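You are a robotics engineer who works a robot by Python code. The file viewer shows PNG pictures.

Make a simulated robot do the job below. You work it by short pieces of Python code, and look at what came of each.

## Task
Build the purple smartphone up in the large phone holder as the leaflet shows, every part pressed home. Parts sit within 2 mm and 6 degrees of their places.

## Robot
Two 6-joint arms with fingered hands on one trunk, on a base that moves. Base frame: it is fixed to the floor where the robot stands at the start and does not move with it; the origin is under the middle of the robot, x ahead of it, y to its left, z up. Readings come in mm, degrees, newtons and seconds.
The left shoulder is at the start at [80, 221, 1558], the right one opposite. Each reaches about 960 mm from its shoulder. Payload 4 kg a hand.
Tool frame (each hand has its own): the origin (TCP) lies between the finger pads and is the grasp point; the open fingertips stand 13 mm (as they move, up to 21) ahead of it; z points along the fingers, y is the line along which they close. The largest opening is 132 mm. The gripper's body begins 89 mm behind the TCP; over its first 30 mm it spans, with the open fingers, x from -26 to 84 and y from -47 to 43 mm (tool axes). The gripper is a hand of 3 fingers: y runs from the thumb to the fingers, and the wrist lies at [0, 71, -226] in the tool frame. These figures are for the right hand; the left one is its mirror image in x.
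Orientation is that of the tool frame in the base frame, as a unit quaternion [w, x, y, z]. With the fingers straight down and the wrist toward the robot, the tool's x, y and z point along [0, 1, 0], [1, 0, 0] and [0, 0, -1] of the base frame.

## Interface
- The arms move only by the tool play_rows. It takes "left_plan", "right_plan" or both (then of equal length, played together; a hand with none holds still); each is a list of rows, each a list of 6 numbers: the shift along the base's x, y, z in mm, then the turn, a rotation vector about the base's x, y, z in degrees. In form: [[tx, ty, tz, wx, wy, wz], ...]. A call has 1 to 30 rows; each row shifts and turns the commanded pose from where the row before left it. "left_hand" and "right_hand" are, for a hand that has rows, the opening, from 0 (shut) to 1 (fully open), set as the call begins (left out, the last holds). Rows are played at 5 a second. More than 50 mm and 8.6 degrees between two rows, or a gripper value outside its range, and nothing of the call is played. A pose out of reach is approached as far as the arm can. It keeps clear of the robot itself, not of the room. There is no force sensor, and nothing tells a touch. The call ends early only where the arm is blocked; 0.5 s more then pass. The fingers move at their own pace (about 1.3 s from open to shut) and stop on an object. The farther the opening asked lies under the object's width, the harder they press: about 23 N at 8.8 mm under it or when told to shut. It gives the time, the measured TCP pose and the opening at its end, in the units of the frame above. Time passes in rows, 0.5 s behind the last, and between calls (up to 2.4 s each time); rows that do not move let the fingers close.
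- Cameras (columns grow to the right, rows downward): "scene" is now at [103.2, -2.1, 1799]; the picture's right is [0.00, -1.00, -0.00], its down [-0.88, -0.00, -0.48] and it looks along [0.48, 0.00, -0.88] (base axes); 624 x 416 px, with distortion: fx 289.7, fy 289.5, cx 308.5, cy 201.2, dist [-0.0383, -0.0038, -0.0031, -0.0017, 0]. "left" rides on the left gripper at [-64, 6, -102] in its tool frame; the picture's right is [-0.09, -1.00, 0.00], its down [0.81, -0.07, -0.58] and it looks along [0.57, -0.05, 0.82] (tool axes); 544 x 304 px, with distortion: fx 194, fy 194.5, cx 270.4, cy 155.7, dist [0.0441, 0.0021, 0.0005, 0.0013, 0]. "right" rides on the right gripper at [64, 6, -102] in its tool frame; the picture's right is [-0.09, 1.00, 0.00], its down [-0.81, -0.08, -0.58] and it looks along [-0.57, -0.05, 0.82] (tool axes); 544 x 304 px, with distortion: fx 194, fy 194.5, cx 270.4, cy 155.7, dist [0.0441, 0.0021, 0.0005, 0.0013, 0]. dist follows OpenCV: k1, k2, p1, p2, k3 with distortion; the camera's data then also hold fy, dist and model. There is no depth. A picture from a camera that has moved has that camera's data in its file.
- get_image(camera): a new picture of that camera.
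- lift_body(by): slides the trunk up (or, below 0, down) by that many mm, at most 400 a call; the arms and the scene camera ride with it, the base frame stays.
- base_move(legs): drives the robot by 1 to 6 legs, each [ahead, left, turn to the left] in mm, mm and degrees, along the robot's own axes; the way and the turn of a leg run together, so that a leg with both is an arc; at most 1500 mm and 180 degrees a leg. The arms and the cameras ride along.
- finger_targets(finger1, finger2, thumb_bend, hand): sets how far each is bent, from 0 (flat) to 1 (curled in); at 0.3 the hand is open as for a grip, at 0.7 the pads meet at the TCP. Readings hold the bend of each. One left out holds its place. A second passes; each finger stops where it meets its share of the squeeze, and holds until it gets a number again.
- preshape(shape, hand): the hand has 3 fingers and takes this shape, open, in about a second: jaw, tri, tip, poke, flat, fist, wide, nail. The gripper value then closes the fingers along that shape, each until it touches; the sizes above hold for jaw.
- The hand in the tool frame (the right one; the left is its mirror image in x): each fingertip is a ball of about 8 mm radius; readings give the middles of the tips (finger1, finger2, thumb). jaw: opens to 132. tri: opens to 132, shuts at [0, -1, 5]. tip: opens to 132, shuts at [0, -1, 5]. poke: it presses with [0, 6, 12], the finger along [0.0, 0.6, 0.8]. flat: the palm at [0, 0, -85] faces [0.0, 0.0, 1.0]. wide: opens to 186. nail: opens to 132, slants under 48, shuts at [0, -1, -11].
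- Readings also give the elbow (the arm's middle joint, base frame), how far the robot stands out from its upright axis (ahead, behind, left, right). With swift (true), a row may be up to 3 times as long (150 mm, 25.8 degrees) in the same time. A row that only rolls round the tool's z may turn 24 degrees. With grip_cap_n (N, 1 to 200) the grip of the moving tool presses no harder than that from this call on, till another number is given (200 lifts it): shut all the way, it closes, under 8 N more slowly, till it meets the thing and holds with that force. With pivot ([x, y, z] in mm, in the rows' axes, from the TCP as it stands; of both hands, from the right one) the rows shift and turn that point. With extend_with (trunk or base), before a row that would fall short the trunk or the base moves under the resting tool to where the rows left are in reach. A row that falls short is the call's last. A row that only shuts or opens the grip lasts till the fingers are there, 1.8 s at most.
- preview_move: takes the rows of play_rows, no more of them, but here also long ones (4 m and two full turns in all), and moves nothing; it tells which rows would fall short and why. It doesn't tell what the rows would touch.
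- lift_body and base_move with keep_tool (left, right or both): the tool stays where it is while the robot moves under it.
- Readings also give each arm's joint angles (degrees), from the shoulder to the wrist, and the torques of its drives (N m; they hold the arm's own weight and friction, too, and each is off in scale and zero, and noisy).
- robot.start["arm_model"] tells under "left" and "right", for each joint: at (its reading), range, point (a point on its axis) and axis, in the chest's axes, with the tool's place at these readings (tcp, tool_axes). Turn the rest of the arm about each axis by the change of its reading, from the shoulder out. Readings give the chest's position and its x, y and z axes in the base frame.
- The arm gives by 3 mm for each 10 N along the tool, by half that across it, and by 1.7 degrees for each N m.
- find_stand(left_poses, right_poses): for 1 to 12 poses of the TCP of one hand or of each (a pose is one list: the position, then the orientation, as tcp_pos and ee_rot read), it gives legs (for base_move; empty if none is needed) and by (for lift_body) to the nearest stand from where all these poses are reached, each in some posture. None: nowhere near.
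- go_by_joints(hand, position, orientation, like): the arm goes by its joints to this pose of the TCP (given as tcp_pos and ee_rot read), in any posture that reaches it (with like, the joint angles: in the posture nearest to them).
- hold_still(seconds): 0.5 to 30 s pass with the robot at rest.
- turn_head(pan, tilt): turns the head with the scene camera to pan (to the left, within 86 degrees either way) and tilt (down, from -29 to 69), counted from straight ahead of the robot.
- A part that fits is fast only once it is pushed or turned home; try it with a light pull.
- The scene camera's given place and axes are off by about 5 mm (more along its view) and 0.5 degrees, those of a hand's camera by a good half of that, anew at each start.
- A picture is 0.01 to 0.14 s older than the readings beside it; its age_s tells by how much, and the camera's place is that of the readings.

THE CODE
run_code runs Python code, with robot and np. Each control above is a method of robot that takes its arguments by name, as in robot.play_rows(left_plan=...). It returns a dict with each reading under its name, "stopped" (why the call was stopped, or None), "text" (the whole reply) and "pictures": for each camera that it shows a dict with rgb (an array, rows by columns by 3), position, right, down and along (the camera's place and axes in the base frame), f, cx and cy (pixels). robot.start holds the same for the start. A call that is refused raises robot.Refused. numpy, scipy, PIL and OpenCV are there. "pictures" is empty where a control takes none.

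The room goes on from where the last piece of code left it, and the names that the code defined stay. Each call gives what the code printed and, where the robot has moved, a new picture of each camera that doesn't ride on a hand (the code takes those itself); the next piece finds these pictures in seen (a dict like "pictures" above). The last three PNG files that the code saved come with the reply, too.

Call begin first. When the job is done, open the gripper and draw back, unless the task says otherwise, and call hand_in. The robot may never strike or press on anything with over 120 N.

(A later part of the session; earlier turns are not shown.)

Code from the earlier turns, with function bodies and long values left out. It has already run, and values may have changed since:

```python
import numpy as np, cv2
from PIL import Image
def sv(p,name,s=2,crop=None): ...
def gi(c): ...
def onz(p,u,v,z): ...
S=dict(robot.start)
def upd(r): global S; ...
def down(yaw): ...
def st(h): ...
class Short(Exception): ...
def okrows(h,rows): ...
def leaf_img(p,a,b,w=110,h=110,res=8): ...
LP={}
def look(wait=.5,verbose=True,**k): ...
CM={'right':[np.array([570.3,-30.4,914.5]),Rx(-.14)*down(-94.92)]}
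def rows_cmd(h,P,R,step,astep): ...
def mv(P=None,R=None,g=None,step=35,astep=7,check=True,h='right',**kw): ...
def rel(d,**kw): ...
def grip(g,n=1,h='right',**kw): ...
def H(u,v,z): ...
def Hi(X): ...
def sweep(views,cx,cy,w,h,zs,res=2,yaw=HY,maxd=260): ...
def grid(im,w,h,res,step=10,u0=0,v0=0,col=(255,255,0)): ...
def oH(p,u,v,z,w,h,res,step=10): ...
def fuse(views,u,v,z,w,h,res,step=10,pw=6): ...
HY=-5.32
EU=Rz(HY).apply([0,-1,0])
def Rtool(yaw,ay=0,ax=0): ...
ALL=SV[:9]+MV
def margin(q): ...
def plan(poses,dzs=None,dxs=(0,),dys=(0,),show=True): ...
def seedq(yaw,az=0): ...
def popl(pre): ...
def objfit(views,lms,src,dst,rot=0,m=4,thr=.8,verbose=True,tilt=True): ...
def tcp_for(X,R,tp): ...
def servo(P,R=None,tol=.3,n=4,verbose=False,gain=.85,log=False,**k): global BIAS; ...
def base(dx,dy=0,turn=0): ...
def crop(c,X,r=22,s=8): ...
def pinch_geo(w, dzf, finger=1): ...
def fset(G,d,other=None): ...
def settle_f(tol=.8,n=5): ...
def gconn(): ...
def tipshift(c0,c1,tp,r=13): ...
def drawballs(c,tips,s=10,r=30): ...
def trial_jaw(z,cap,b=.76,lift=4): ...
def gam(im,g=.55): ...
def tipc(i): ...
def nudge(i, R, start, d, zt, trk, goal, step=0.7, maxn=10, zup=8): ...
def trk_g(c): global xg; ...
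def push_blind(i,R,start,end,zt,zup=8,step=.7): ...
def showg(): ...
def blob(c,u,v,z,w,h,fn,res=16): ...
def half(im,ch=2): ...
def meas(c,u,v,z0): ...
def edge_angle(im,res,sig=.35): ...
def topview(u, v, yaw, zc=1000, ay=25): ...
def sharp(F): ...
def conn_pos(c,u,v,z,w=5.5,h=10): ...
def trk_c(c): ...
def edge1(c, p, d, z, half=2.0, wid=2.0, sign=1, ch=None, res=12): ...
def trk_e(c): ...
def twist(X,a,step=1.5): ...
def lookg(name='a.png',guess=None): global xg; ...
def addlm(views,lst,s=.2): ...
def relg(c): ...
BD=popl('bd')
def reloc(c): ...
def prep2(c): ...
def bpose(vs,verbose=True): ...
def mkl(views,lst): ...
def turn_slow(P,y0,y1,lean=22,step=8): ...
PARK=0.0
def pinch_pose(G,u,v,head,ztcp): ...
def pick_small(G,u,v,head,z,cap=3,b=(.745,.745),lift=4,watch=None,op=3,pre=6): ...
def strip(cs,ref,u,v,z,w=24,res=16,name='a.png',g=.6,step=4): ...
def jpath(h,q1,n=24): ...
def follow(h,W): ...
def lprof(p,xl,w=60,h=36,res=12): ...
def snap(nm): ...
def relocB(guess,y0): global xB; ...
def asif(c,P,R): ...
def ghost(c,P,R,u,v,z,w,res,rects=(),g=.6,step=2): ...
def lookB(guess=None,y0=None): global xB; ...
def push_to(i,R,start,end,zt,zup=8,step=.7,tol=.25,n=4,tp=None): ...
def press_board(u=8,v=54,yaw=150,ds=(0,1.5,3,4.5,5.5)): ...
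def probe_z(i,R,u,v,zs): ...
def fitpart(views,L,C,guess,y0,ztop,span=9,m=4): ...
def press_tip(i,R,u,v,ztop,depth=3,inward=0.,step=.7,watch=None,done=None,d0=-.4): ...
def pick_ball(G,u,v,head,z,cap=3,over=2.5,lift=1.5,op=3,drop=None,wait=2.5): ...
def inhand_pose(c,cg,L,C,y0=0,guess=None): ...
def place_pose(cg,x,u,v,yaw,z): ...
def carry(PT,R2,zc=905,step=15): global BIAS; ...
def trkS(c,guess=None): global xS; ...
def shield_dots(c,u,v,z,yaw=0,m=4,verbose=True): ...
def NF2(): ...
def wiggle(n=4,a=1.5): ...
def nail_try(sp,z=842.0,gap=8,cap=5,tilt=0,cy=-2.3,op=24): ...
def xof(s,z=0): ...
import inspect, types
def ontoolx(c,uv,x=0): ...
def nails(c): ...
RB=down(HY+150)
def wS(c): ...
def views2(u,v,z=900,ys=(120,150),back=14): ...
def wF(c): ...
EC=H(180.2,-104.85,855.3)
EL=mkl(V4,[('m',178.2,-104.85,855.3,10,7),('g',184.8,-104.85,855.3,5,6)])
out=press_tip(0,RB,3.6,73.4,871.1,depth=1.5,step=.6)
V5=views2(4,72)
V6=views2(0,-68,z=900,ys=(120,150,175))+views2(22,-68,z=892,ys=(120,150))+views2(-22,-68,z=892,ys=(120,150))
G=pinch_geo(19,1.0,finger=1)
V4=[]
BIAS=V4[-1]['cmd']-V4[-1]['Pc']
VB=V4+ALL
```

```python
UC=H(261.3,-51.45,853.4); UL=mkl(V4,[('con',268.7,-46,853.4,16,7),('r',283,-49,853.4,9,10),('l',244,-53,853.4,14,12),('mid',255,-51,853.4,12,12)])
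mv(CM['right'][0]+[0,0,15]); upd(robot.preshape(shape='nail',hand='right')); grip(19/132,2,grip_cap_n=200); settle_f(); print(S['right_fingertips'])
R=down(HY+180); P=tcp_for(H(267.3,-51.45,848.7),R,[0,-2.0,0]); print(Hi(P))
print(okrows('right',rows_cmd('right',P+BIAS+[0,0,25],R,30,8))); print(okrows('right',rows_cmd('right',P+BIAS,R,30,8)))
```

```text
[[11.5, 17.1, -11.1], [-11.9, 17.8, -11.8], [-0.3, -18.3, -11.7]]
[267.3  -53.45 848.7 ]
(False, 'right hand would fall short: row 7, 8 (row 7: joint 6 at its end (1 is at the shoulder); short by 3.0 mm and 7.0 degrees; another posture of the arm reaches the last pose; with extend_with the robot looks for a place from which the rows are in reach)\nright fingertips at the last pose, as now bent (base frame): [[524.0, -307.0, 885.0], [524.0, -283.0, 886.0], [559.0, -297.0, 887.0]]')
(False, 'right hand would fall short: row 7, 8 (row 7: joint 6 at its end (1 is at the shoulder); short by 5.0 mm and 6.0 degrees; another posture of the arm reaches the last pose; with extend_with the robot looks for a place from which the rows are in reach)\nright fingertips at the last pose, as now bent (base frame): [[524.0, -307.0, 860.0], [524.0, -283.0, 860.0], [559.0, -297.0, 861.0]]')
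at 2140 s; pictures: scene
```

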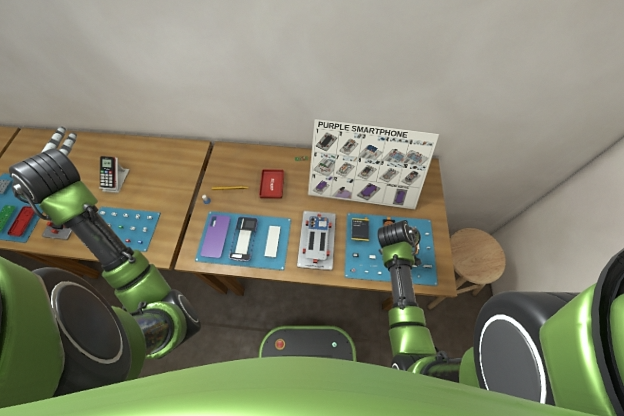

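```python
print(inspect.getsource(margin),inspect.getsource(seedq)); print([j['range'] for j in robot.start['arm_model']['right']['joints']] if 'joints' in robot.start['arm_model']['right'] else robot.start['arm_model']['right'].keys())
ps=[(H(267,-53,852),HY+180),(H(267,-53,885),HY+180),(H(-1,-72,870),HY+180),(H(-1,-72,885),HY+180)]
for dx in (-60,0):
    for dy in (0,-60,-120,-180):
        plan(ps,dzs=(0,-40),dxs=(dx,),dys=(dy,))
print(S['robot x, y, heading'],S['stands out'])
```

```text
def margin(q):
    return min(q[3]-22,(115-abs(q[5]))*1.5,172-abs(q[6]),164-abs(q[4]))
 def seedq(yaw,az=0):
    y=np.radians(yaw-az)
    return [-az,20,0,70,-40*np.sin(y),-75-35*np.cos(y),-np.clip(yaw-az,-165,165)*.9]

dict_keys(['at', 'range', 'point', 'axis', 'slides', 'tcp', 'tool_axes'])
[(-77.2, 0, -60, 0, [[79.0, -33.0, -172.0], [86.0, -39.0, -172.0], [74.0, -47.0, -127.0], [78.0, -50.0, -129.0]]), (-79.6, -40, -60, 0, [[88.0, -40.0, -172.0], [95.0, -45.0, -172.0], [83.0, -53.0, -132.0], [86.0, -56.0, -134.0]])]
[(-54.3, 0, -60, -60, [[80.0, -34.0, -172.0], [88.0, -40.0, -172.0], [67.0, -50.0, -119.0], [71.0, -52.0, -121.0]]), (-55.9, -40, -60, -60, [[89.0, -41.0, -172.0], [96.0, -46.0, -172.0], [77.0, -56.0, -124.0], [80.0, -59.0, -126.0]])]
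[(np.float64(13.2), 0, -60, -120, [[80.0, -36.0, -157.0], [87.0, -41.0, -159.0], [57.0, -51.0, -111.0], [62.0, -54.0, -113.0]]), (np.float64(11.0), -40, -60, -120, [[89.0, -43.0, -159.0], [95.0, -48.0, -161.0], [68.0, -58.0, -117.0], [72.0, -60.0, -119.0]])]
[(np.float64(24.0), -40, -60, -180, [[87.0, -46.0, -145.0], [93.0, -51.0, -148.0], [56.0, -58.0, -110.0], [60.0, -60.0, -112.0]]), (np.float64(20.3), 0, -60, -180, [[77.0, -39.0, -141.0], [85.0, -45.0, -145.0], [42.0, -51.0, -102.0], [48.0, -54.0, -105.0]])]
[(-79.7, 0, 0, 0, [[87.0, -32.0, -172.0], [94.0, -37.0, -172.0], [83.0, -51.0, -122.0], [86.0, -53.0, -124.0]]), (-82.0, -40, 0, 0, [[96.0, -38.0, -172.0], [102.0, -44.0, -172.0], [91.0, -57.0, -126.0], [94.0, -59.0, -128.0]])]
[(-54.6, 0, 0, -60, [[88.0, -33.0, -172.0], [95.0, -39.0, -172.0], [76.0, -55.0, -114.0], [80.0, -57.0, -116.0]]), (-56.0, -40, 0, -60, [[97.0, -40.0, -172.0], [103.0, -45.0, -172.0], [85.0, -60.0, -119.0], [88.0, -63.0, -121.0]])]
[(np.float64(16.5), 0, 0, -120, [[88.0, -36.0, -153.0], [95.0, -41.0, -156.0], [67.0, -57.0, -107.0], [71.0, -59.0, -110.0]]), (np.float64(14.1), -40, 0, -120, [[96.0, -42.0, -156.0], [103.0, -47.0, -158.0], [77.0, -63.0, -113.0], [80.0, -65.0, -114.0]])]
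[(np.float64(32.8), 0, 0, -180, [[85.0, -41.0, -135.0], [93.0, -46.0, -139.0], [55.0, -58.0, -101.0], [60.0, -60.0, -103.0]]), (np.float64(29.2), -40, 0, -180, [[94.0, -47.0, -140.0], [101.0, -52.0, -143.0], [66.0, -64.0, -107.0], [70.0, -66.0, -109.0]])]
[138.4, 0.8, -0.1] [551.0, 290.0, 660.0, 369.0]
at 2140 s; pictures: none, as the robot has not moved
```

```python
p=gi('scene'); sv(p,'a.png',3,(250,200,624,416))
print(p['position'])
for nm,uv,z in (('stool',(478,255),600),('stool',(478,255),450),('leg foot',(386,312),0),('base front',(307,325),300),('base fr right',(355,345),300),('table corner',(456,295),840)): print(nm,onz(p,*uv,z).round(0))
```

```text
[ 240.1    1.2 1826. ]
stool [ 638. -754.  600.]
stool [ 686. -846.  450.]
leg foot [ 480. -465.    0.]
base front [381.   8. 300.]
base fr right [ 291. -222.  300.]
table corner [ 421. -493.  840.]
at 2140 s; pictures: a.png
```

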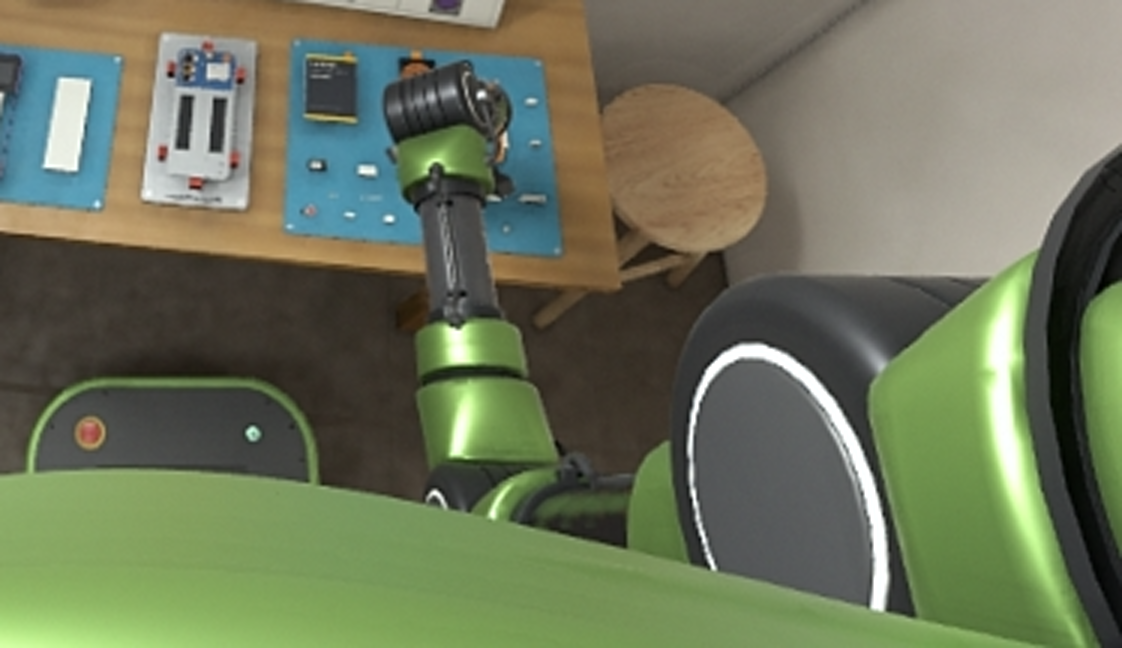

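```python
mv(H(200,-50,925),HY+150); base(0,-150)
R=down(HY+180); mv(P+BIAS+[0,0,45],R); st('right'); c=look(sp=4,sr=.5); BIAS=c['cmd']-c['Pc']; print(BIAS,Hi(c['Pc'])); sv(c,'a.png',2)
```

```text
base [138.4   0.8  -0.1] -> [139.6, -151.7, -0.1]
right t 2146.0 [ 542.9 -297.8  892.3] rv [  0.    0.5 174.9] gap 18.7 J [-17.9, -16.1, 0.0, 96.4, -21.4, -44.7, -146.5] chestz 1585.0
loc {'rBL': 0.17, 'bat4': 0.24, 'bat5': 0.27, 'coil': 0.01, 'lens2': 0.32, 'spk': 0.05, 'vib': 0.09, 'sub1': 0.17, 'ris2': 0.2} {'matRL': (1, -0.09), 'matRB': (5, -0.04), 'matRT': (4, -0.05)} d [ 0.31 -0.39 -0.55 -0.13  0.13  0.09] sig [0.17 0.15 0.15 0.07 0.08 0.05]
[-0.54703097  0.64235766  0.85778431] [267.88887093 -52.8457672  892.84221569]
at 2147 s; pictures: scene, a.png
```

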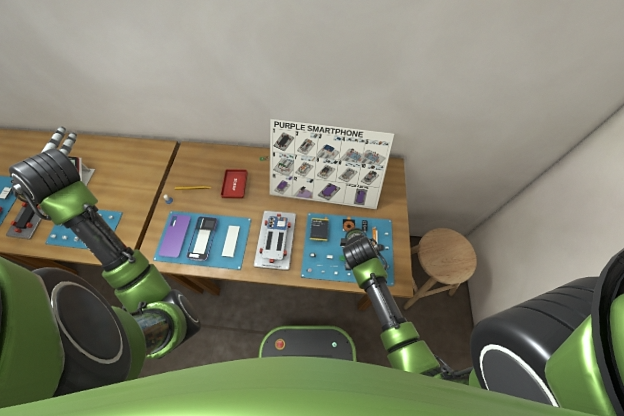

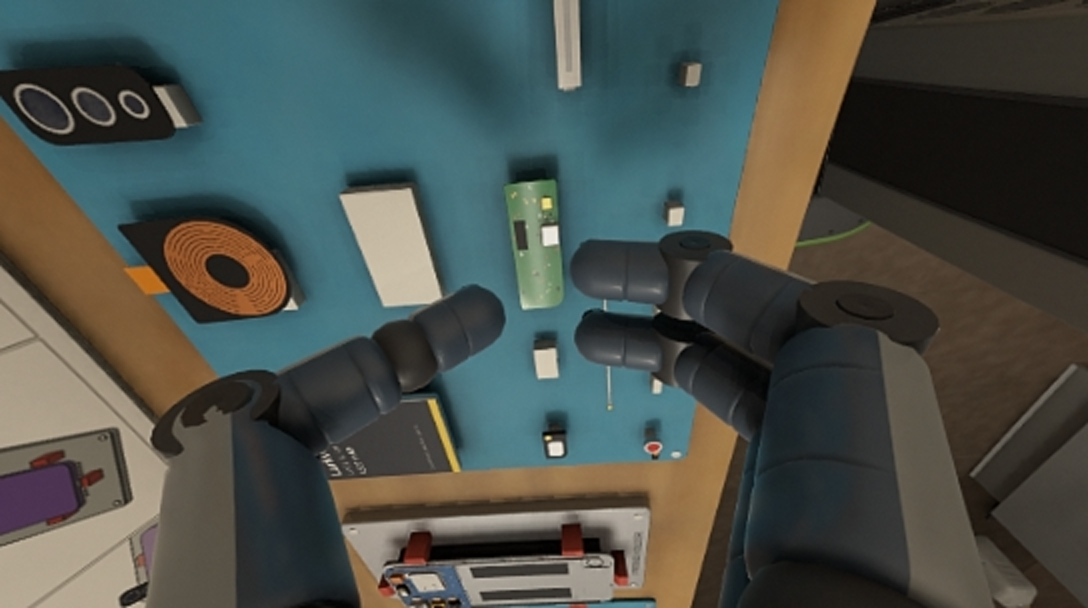

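```python
mv(P+BIAS+[0,0,14],R,step=10); c=servo(P+[0,0,14],R,n=1)
mv(P+BIAS+[0,0,4],R,step=3,check=False); c=servo(P+[0,0,4],R,n=1)
mv(P+BIAS,R,step=1.5,check=False); ca=servo(P,R,n=2,tol=.25); print(nails(ca)); x=objfit([ca],UL,UC,UC,0,thr=.6,tilt=False)
Image.fromarray(ghost(ca,ca['Pc'],ca['Rcor'],263,-52,853.4,66,14,[(261.3,-51.45,54.6,18.9)],g=.7,step=5)).save('a.png')
```

```text
servo [267.15, -53.81, 862.75] [180.08, 0.21, 0.25] err [ 0.35 -0.19 -0.05] n 8 bias [-0.1  0.   0.4]
servo [267.45, -53.34, 852.9] [180.04, -0.15, -0.2] err [-0.1   0.16 -0.2 ] n 9 bias [-0.4 -0.3  0.3]
servo [266.76, -53.59, 848.41] [180.07, -0.27, -0.05] err [ 0.09 -0.56  0.29] n 8 bias [-0.5 -0.1  0.5]
[[278.76, -63.58, 850.45], [254.76, -63.6, 850.34], [266.73, -39.59, 850.43]]
objfit n 1 centre [261.41 -51.38 853.38] rot(u,v,z) [-0.  0. -0.] rms 0.0
at 2156 s; pictures: scene, a.png
```

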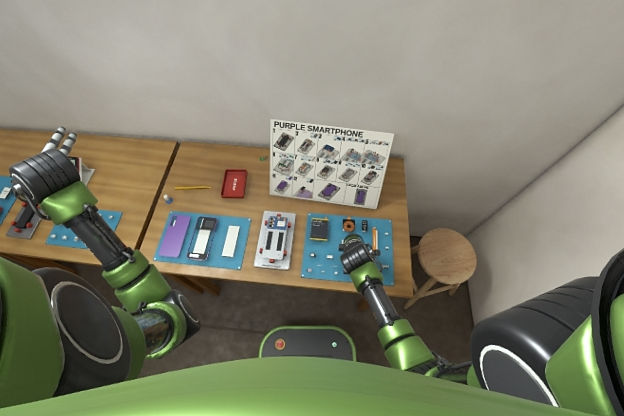

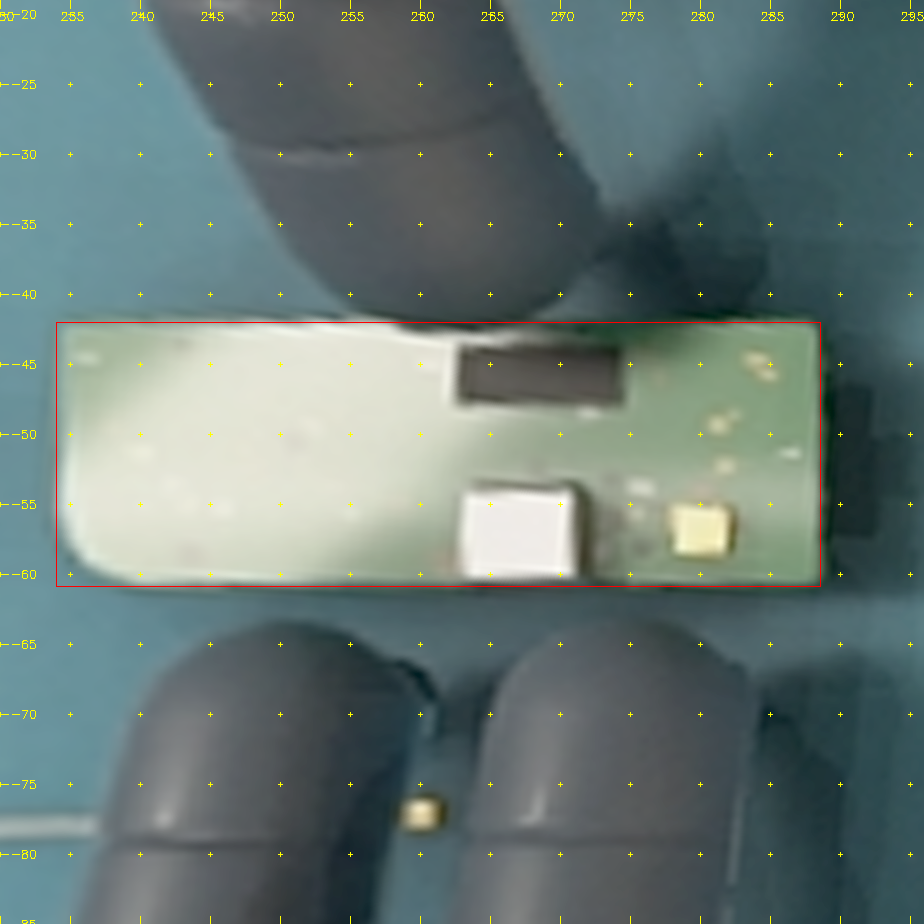

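```python
mv(CM['right'][0]+.6*EU,check=False); popl('sub')
grip(12/132,3,grip_cap_n=5); upd(robot.hold_still(seconds=1.5)); k1=look(verbose=False); print(S['right_finger_gap'],S['right_fingertips'])
grip(2/132,3,grip_cap_n=5); upd(robot.hold_still(seconds=2.5)); cb=look(verbose=False); print(S['right_finger_gap'],S['right_fingertips'],Hi(cb['Pc']).round(2))
x=objfit([cb],UL,UC,UC,0,thr=.6)
rel([0,0,2],step=1,check=False); cs=[look(verbose=False)]
wiggle(4); cs.append(look(verbose=False)); print(S['right_finger_gap'],S['right_fingertips'])
for k in cs: inhand_pose(k,cb,UL,UC)
Image.fromarray(np.vstack([np.hstack([ghost(k,r['Pc'],r['Rcor'],263,-52,853.4,64,11,[(261.3,-51.45,54.6,18.9)],g=.8,step=5)[180:-180] for k,r in row]) for row in (((k1,k1),(cb,cb)),((cs[0],cb),(cs[1],cb)))])).save('a.png')
```

```text
11.7 [[12.2, 13.2, -10.6], [-11.9, 14.4, -11.6], [-0.4, -14.7, -12.9]]
5.6 [[12.4, 11.4, -10.7], [-12.3, 12.4, -11.4], [0.6, -11.8, -11.9]] [267.31 -53.45 849.45]
no match
0.1 [[12.2, 4.7, -10.9], [-12.0, 4.4, -11.0], [0.3, -3.8, -13.8]]
no match
no match
at 2170 s; pictures: scene, a.png
```

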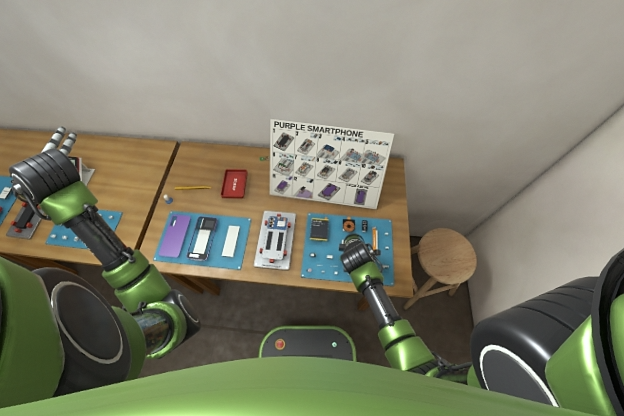

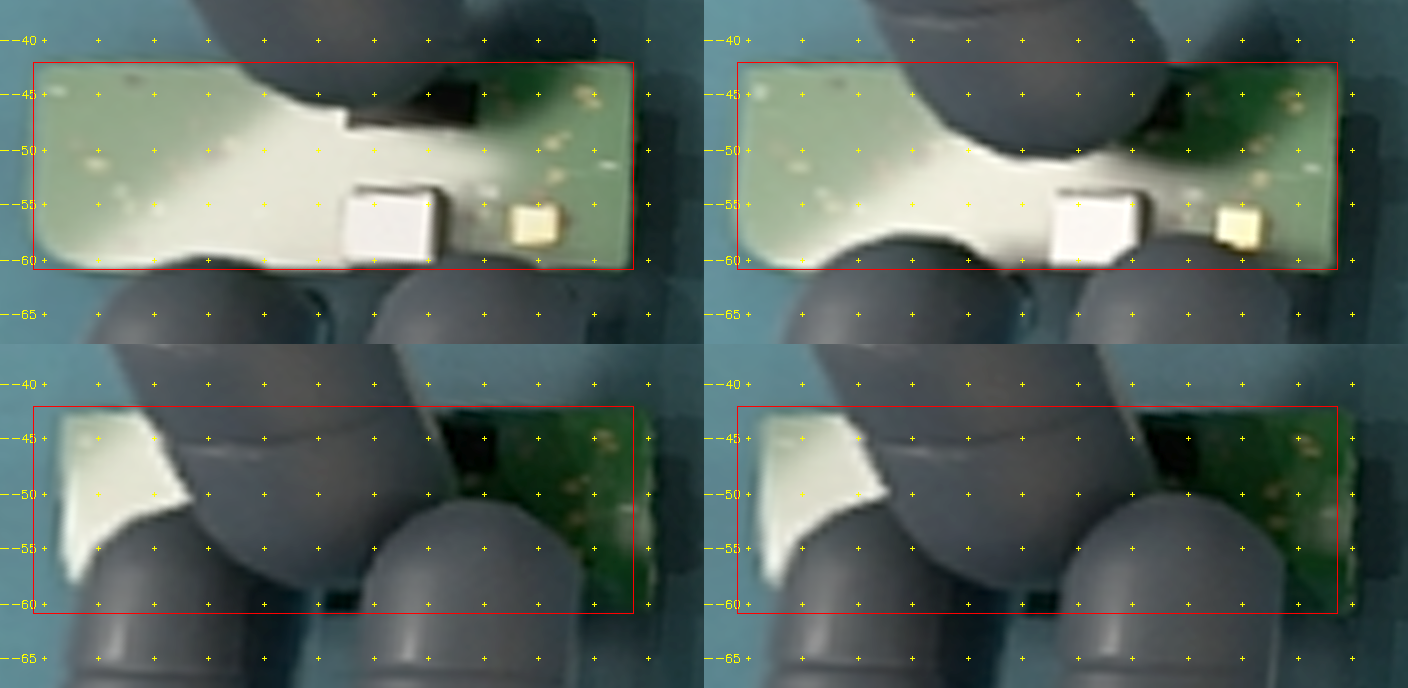

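```python
rel([0,0,10],step=3,check=False); grip(19/132,2,grip_cap_n=200); settle_f(); c=look(); x=objfit([c],UL,UC,UC,0,thr=.5,tilt=False); print(S['right_fingertips'])
Image.fromarray(ghost(c,c['Pc'],c['Rcor'],263,-52,853.4,66,14,[(261.3,-51.45,54.6,18.9)],g=.7,step=5)).save('a.png')
Image.fromarray(np.hstack([gam(crop(k,k['Pc']+k['Rcor'].apply([0,0,-5]),36,8),.7) for k in (ca,k1,cb)])).save('b.png')
```

```text
loc {'rBL': 0.09, 'bat4': 0.22, 'bat5': 0.42, 'coil': 0.48, 'spk': 0.16, 'coaxL': 0.27} {'matRL': (7, -0.19), 'matRB': (6, -0.04), 'matRT': (2, -0.03)} d [ 0.01  0.09 -0.2  -0.13  0.08  0.11] sig [0.18 0.21 0.2  0.07 0.08 0.07]
objfit n 1 centre [261.96 -52.34 853.23] rot(u,v,z) [-0.    0.   -0.71] rms 0.0
[[11.5, 18.0, -9.4], [-11.9, 17.4, -10.9], [-0.2, -18.3, -11.5]]
at 2176 s; pictures: scene, a.png, b.png
```

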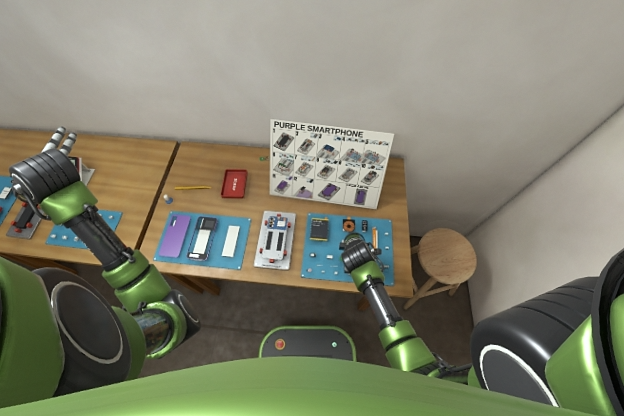

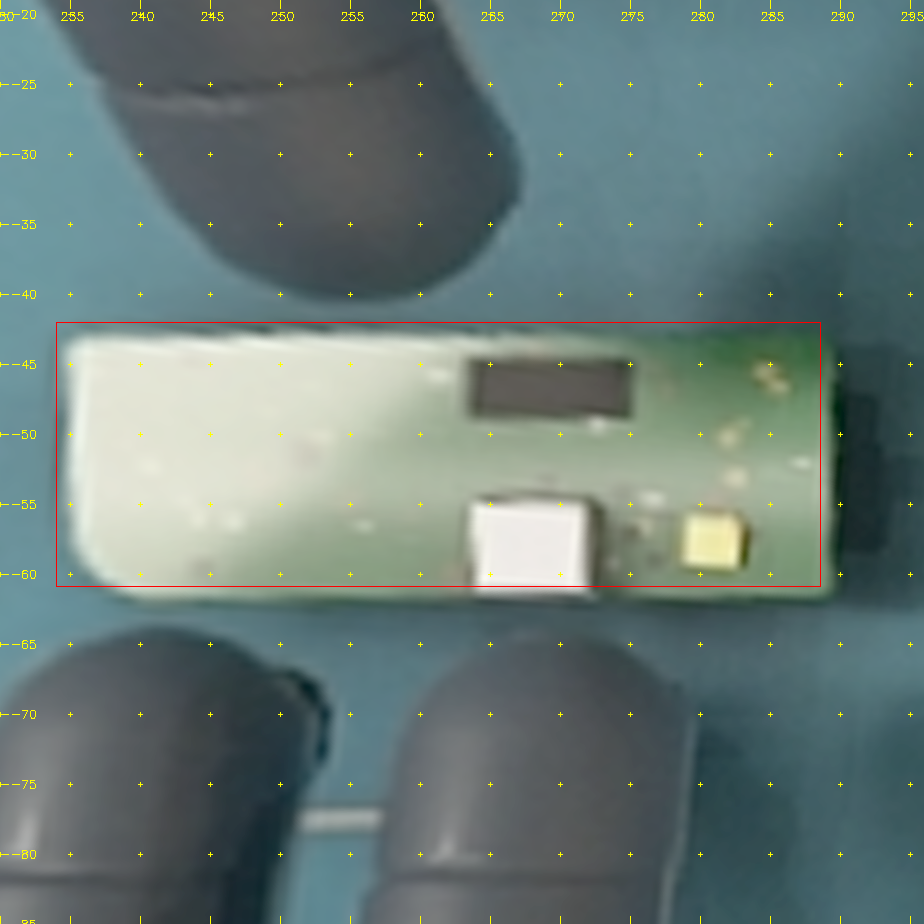

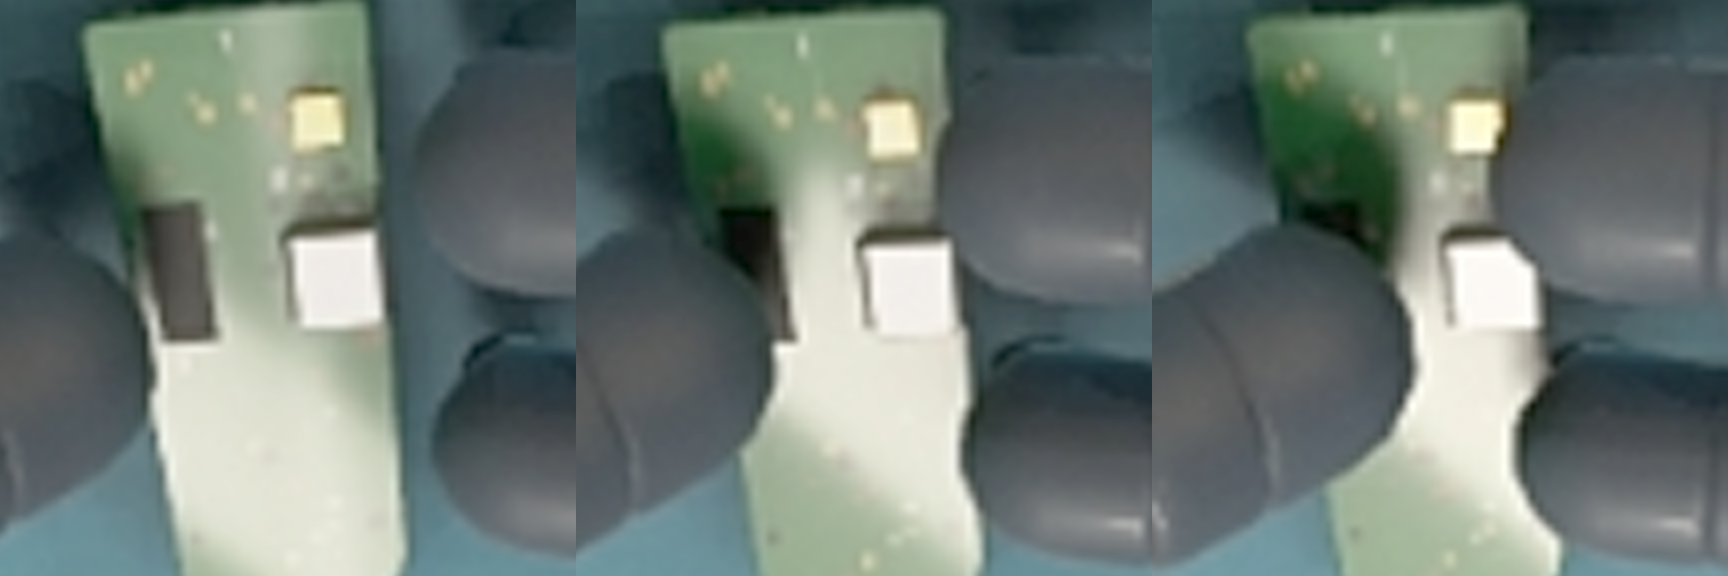

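```python
up=np.array([261.96,-52.3,-.3]); R=down(HY+180+up[2])
def sub_try(z,cap,g1,g2,cy=-1.8,tilt=0):
    R=Rtool(HY+180+up[2],0,tilt); P=tcp_for(H(up[0]+6.2,up[1],z),R,[0,cy,0])
    grip(17/132,2,grip_cap_n=200); mv(P+BIAS+[0,0,4],R,step=3,check=False); servo(P+[0,0,4],R,n=1); mv(P+BIAS,R,step=1.5,check=False); ca=servo(P,R,n=2,tol=.2)
    out=[ca]
    for g in (g1,g2):
        grip(g/132,3,grip_cap_n=cap); upd(robot.hold_still(seconds=2.5)); k=look(verbose=False); out.append(k); print(g,S['right_finger_gap'],S['right_fingertips'],Hi(k['Pc']).round(2))
    cb=out[-1]
    rel([0,0,2],step=.7,check=False); out.append(look(verbose=False)); print(S['right_finger_gap'],S['right_fingertips'],Hi(out[-1]['Pc']).round(2))
    Image.fromarray(np.vstack([np.hstack([ghost(k,r['Pc'],r['Rcor'],263,-52,853.4,64,11,[(up[0],up[1],54.6,18.9)],g=.8,step=5)[180:-180] for k,r in row]) for row in (((out[0],out[0]),(out[1],out[1])),((cb,cb),(out[3],cb)))])).save('a.png')
    return out
T7=sub_try(849.4,2,11,6)
```

```text
servo [267.94, -53.89, 853.14] [179.61, -0.24, 0.02] err [-0.23 -0.19  0.26] n 7 bias [-0.7 -0.3  0.7]
servo [268.8, -53.57, 849.59] [179.66, 0.12, 0.14] err [-0.47  0.69 -0.19] n 7 bias [-0.4 -0.4  0.3]
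11 11.9 [[12.2, 12.7, -11.0], [-12.4, 13.6, -10.9], [0.2, -14.3, -12.0]] [269.01 -53.82 849.4 ]
6 9.6 [[11.8, 12.0, -10.4], [-12.1, 14.1, -11.0], [0.4, -13.1, -11.6]] [269.02 -53.78 849.46]
8.5 [[12.3, 11.1, -11.8], [-12.0, 12.1, -10.7], [0.3, -12.6, -13.0]] [268.81 -53.91 851.54]
at 2191 s; pictures: scene, a.png
```

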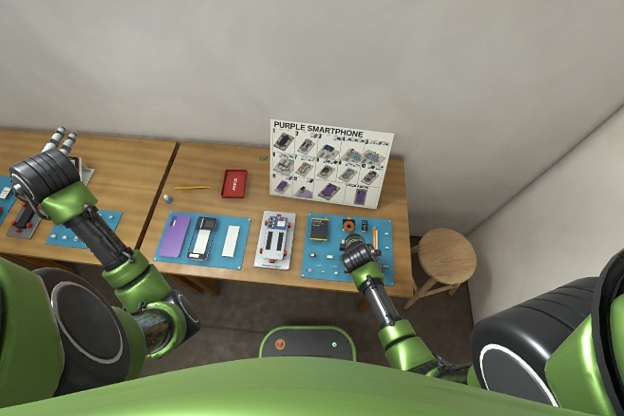

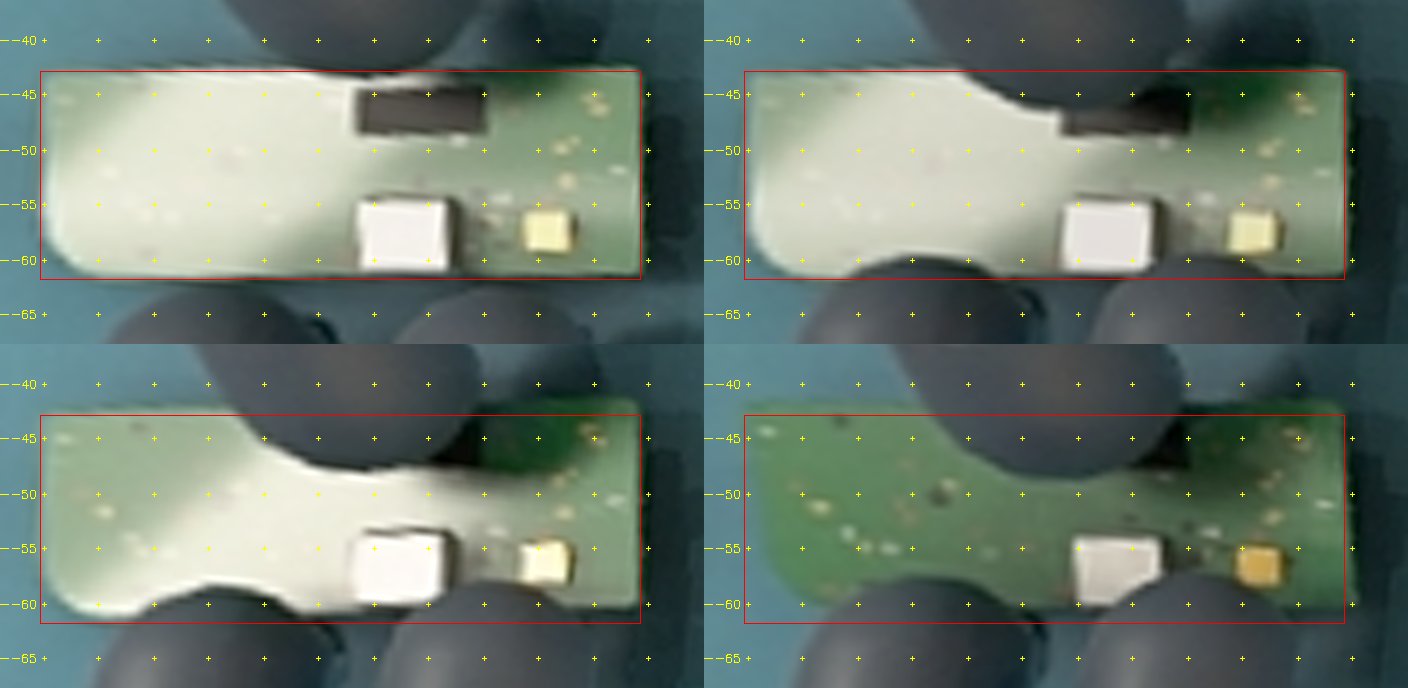

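```python
rel([0,0,-1.6],step=.8,check=False); grip(17/132,3,grip_cap_n=3); upd(robot.hold_still(seconds=1.5)); rel([0,0,5],step=2,check=False)
UL2=mkl([T7[0]],[('con',269.3,-46.8,853.4,15,6),('r',283.5,-50,853.4,9,10),('mic',281,-57,853.9,7,6)]); UC2=H(261.96,-52.2,853.4)
c=look(verbose=False); x=objfit([c],UL2,UC2,UC2,0,thr=.5,tilt=False); up=np.r_[Hi(x[:3])[:2],x[5]]
Image.fromarray(ghost(c,c['Pc'],c['Rcor'],263,-52,853.4,66,14,[(up[0],up[1],54.6,18.9)],g=.7,step=5)).save('b.png')
```

```text
objfit n 3 centre [261.34 -52.68 853.37] rot(u,v,z) [-0.  0.  0.] rms 0.06
at 2196 s; pictures: scene, b.png
```

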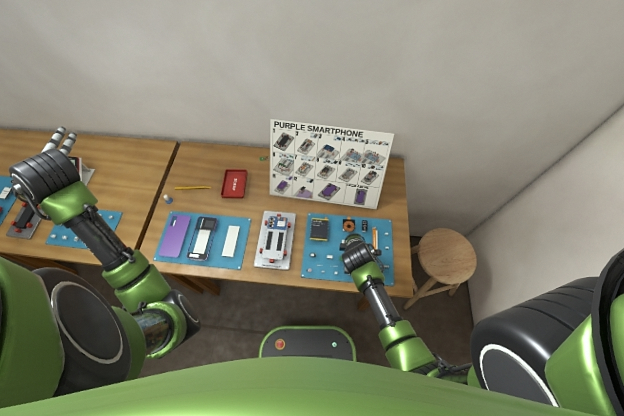

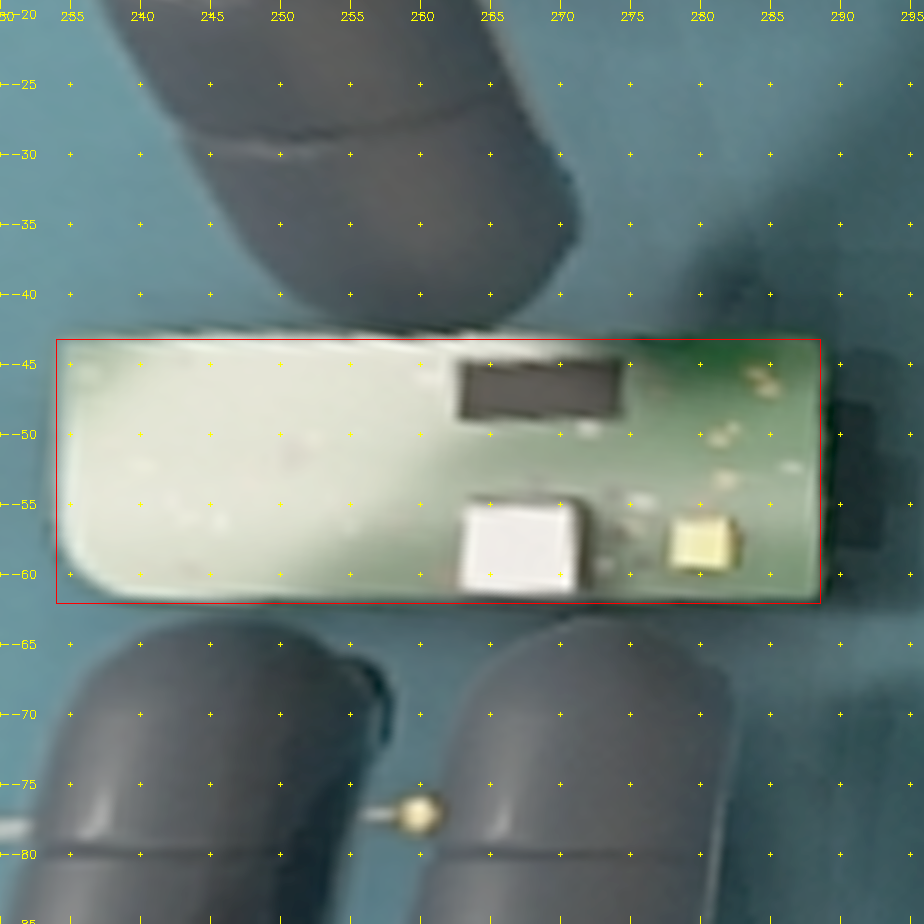

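```python
T7=sub_try(848.55,2,11,6,tilt=3.0); print(nails(T7[0]),nails(T7[2]))
for k in T7[2:]: inhand_pose(k,T7[2],UL2,UC2,guess=H(up[0],up[1],853.4))
```

```text
servo [267.66, -54.59, 852.24] [180.14, -0.41, -2.69] err [0.12 0.11 0.21] n 9 bias [-0.3 -0.3  0.5]
servo [267.55, -54.34, 848.41] [179.79, -0.13, -3.01] err [-0.13  0.02  0.05] n 6 bias [-0.4 -0.5  0.5]
11 15.5 [[11.6, 15.1, -10.4], [-11.9, 14.0, -11.0], [0.1, -16.9, -12.7]] [267.52 -54.58 848.4 ]
6 9.1 [[11.2, 13.3, -11.5], [-12.2, 13.3, -10.5], [0.3, -12.5, -11.8]] [267.6  -54.43 848.93]
6.3 [[11.7, 11.5, -10.2], [-11.7, 11.6, -11.2], [0.1, -11.6, -12.0]] [268.1  -54.82 850.58]
[[279.51, -64.47, 849.85], [255.51, -64.39, 849.92], [267.6, -40.46, 851.14]] [[279.57, -64.55, 850.38], [255.57, -64.49, 850.43], [267.64, -40.55, 851.65]]
objfit n 3 centre [261.35 -52.39 852.32] rot(u,v,z) [-1.71 -2.7  -1.29] rms 0.04
objfit n 3 centre [258.83 -53.08 845.91] rot(u,v,z) [ 2.94 -1.19  1.26] rms 0.13
at 2217 s; pictures: scene, a.png
```

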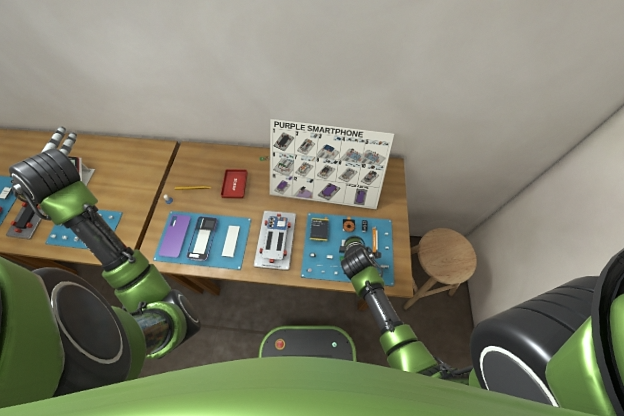

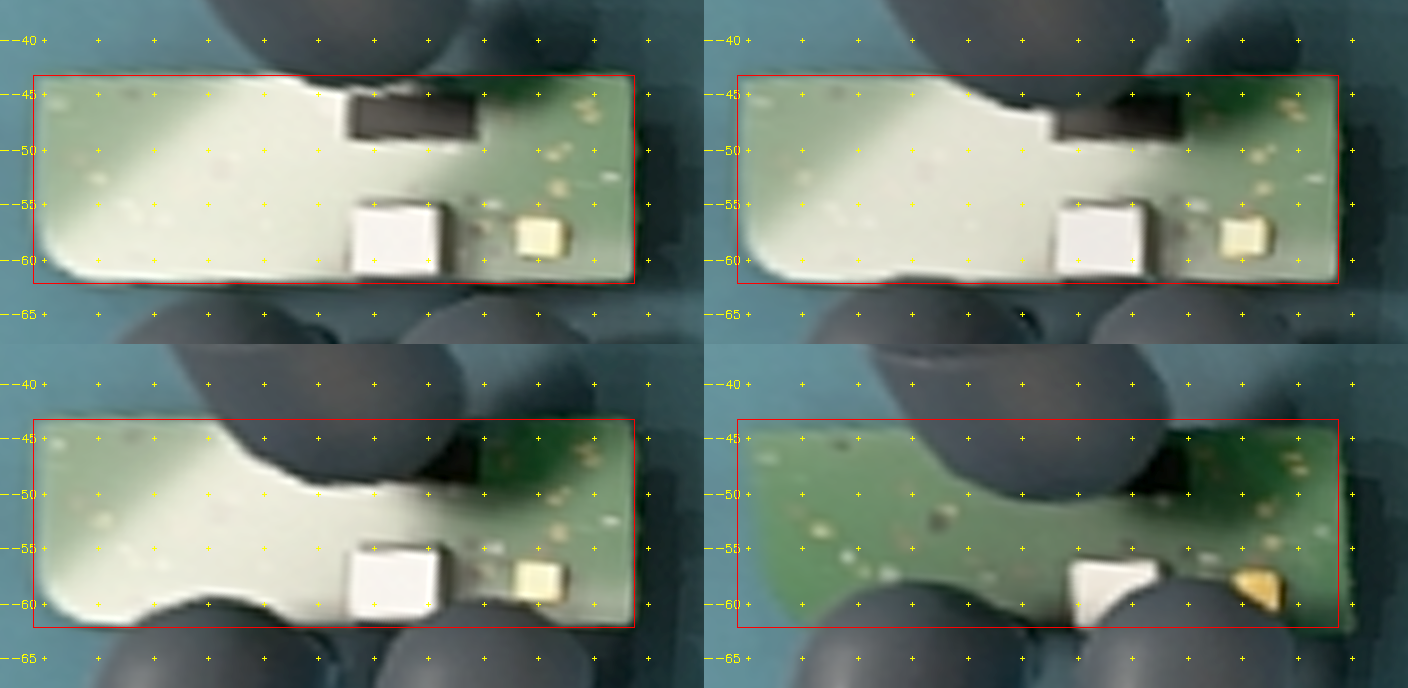

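```python
cb=T7[2]; rel([0,0,2.5],step=.7,check=False); k=look(verbose=False); print(S['right_finger_gap'],S['right_fingertips'],Hi(k['Pc']).round(2))
Image.fromarray(np.hstack([ghost(q,cb['Pc'],cb['Rcor'],263,-52,853.4,64,11,[(up[0],up[1],54.6,18.9)],g=.8,step=5)[150:-150] for q in (T7[3],k)])).save('a.png')
```

```text
6.3 [[11.7, 11.5, -10.2], [-11.7, 11.6, -11.2], [0.1, -11.6, -12.0]] [268.08 -55.07 852.68]
at 2218 s; pictures: scene, a.png
```

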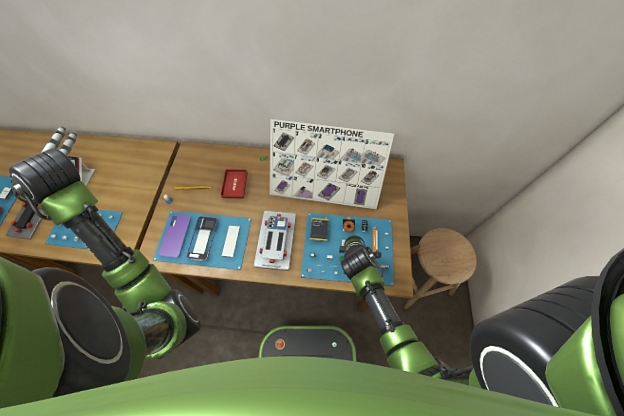

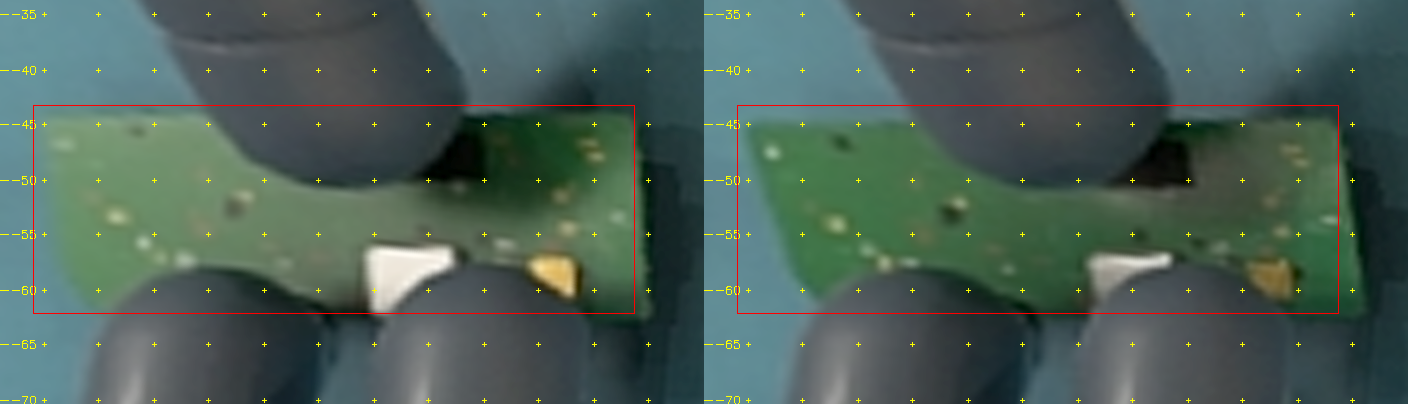

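```python
rel([0,0,-1.5],step=.8,check=False); grip(10/132,3,grip_cap_n=3); upd(robot.hold_still(seconds=1)); grip(17/132,3,grip_cap_n=3); upd(robot.hold_still(seconds=1.5)); rel([0,0,4],step=2,check=False)
c=look(verbose=False); x=objfit([c],UL2,UC2,UC2,0,thr=.5,tilt=False); up=np.r_[Hi(x[:3])[:2],x[5]]
Image.fromarray(ghost(c,c['Pc'],c['Rcor'],263,-52,853.4,66,14,[(up[0],up[1],54.6,18.9)],g=.7,step=5)).save('b.png')
```

```text
objfit n 3 centre [261.84 -54.   853.55] rot(u,v,z) [-0.   -0.    0.25] rms 0.06
at 2224 s; pictures: scene, b.png
```

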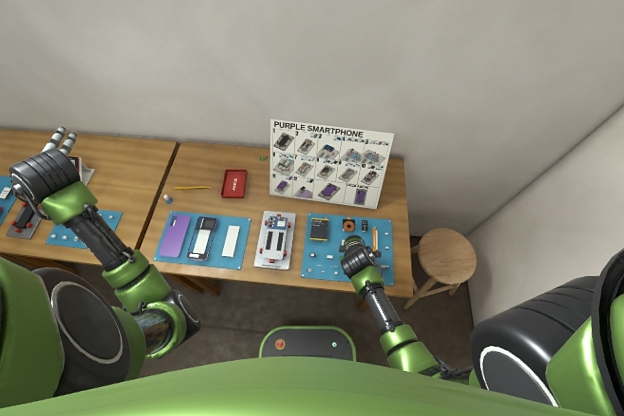

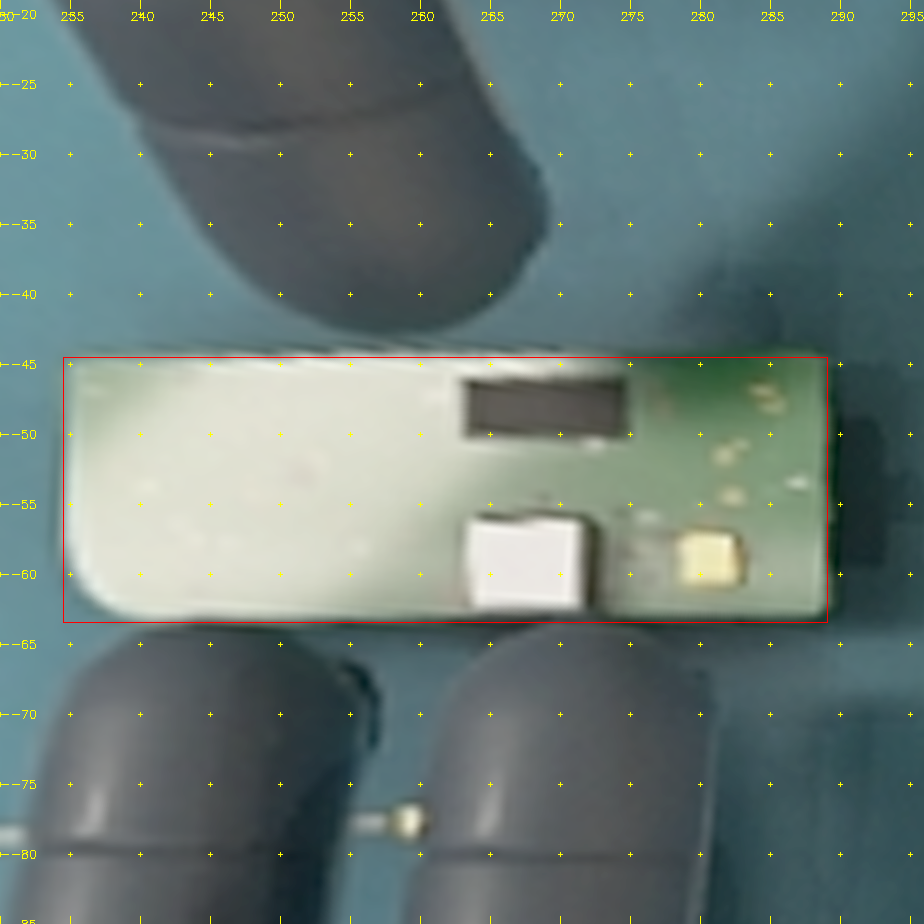

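```python
def sub_try(z,cap,gs,cy=-1.8,tilt=0,op=17,lift=2):
    R=Rtool(HY+180+up[2],0,tilt); P=tcp_for(H(up[0]+6.2,up[1],z),R,[0,cy,0])
    grip(op/132,2,grip_cap_n=200); mv(P+BIAS+[0,0,4],R,step=3,check=False); servo(P+[0,0,4],R,n=1); mv(P+BIAS,R,step=1.5,check=False); ca=servo(P,R,n=2,tol=.2)
    out=[ca]
    for g in gs:
        grip(g/132,3,grip_cap_n=cap); upd(robot.hold_still(seconds=3)); k=look(verbose=False); out.append(k); print(g,S['right_finger_gap'],S['right_fingertips'],Hi(k['Pc']).round(2))
    return out
def shsub(ks,ref=None,name='a.png'):
    ims=[ghost(k,(k if ref is None else ref)['Pc'],(k if ref is None else ref)['Rcor'],263,-52,853.4,64,11,[(up[0],up[1],54.6,18.9)],g=.8,step=5)[170:-170] for k in ks]
    if len(ims)%2: ims.append(ims[0]*0)
    Image.fromarray(np.vstack([np.hstack(ims[i:i+2]) for i in range(0,len(ims),2)])).save(name)
up=np.array([261.8,-51.9,.25]); T7=sub_try(849.15,2,(11,1,1),tilt=1.0,op=21); shsub(T7)
```

```text
servo [268.17, -53.46, 852.67] [180.26, -0.17, -0.99] err [-0.22  0.19  0.45] n 8 bias [-0.2 -0.3  0.5]
servo [267.58, -53.81, 849.17] [180.26, -0.16, -0.96] err [ 0.07 -0.43 -0.05] n 8 bias [-0.2 -0.8  0.7]
11 12.4 [[12.4, 12.8, -11.1], [-12.1, 14.4, -10.7], [-0.1, -14.7, -11.5]] [267.52 -53.81 849.19]
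1 5.2 [[12.3, 13.0, -10.1], [-12.1, 13.3, -9.8], [0.2, -12.1, -11.0]] [267.39 -54.08 849.97]
1 5.2 [[12.3, 13.0, -10.1], [-12.1, 13.3, -9.8], [0.2, -12.1, -11.0]] [267.37 -54.08 849.96]
at 2245 s; pictures: scene, a.png
```

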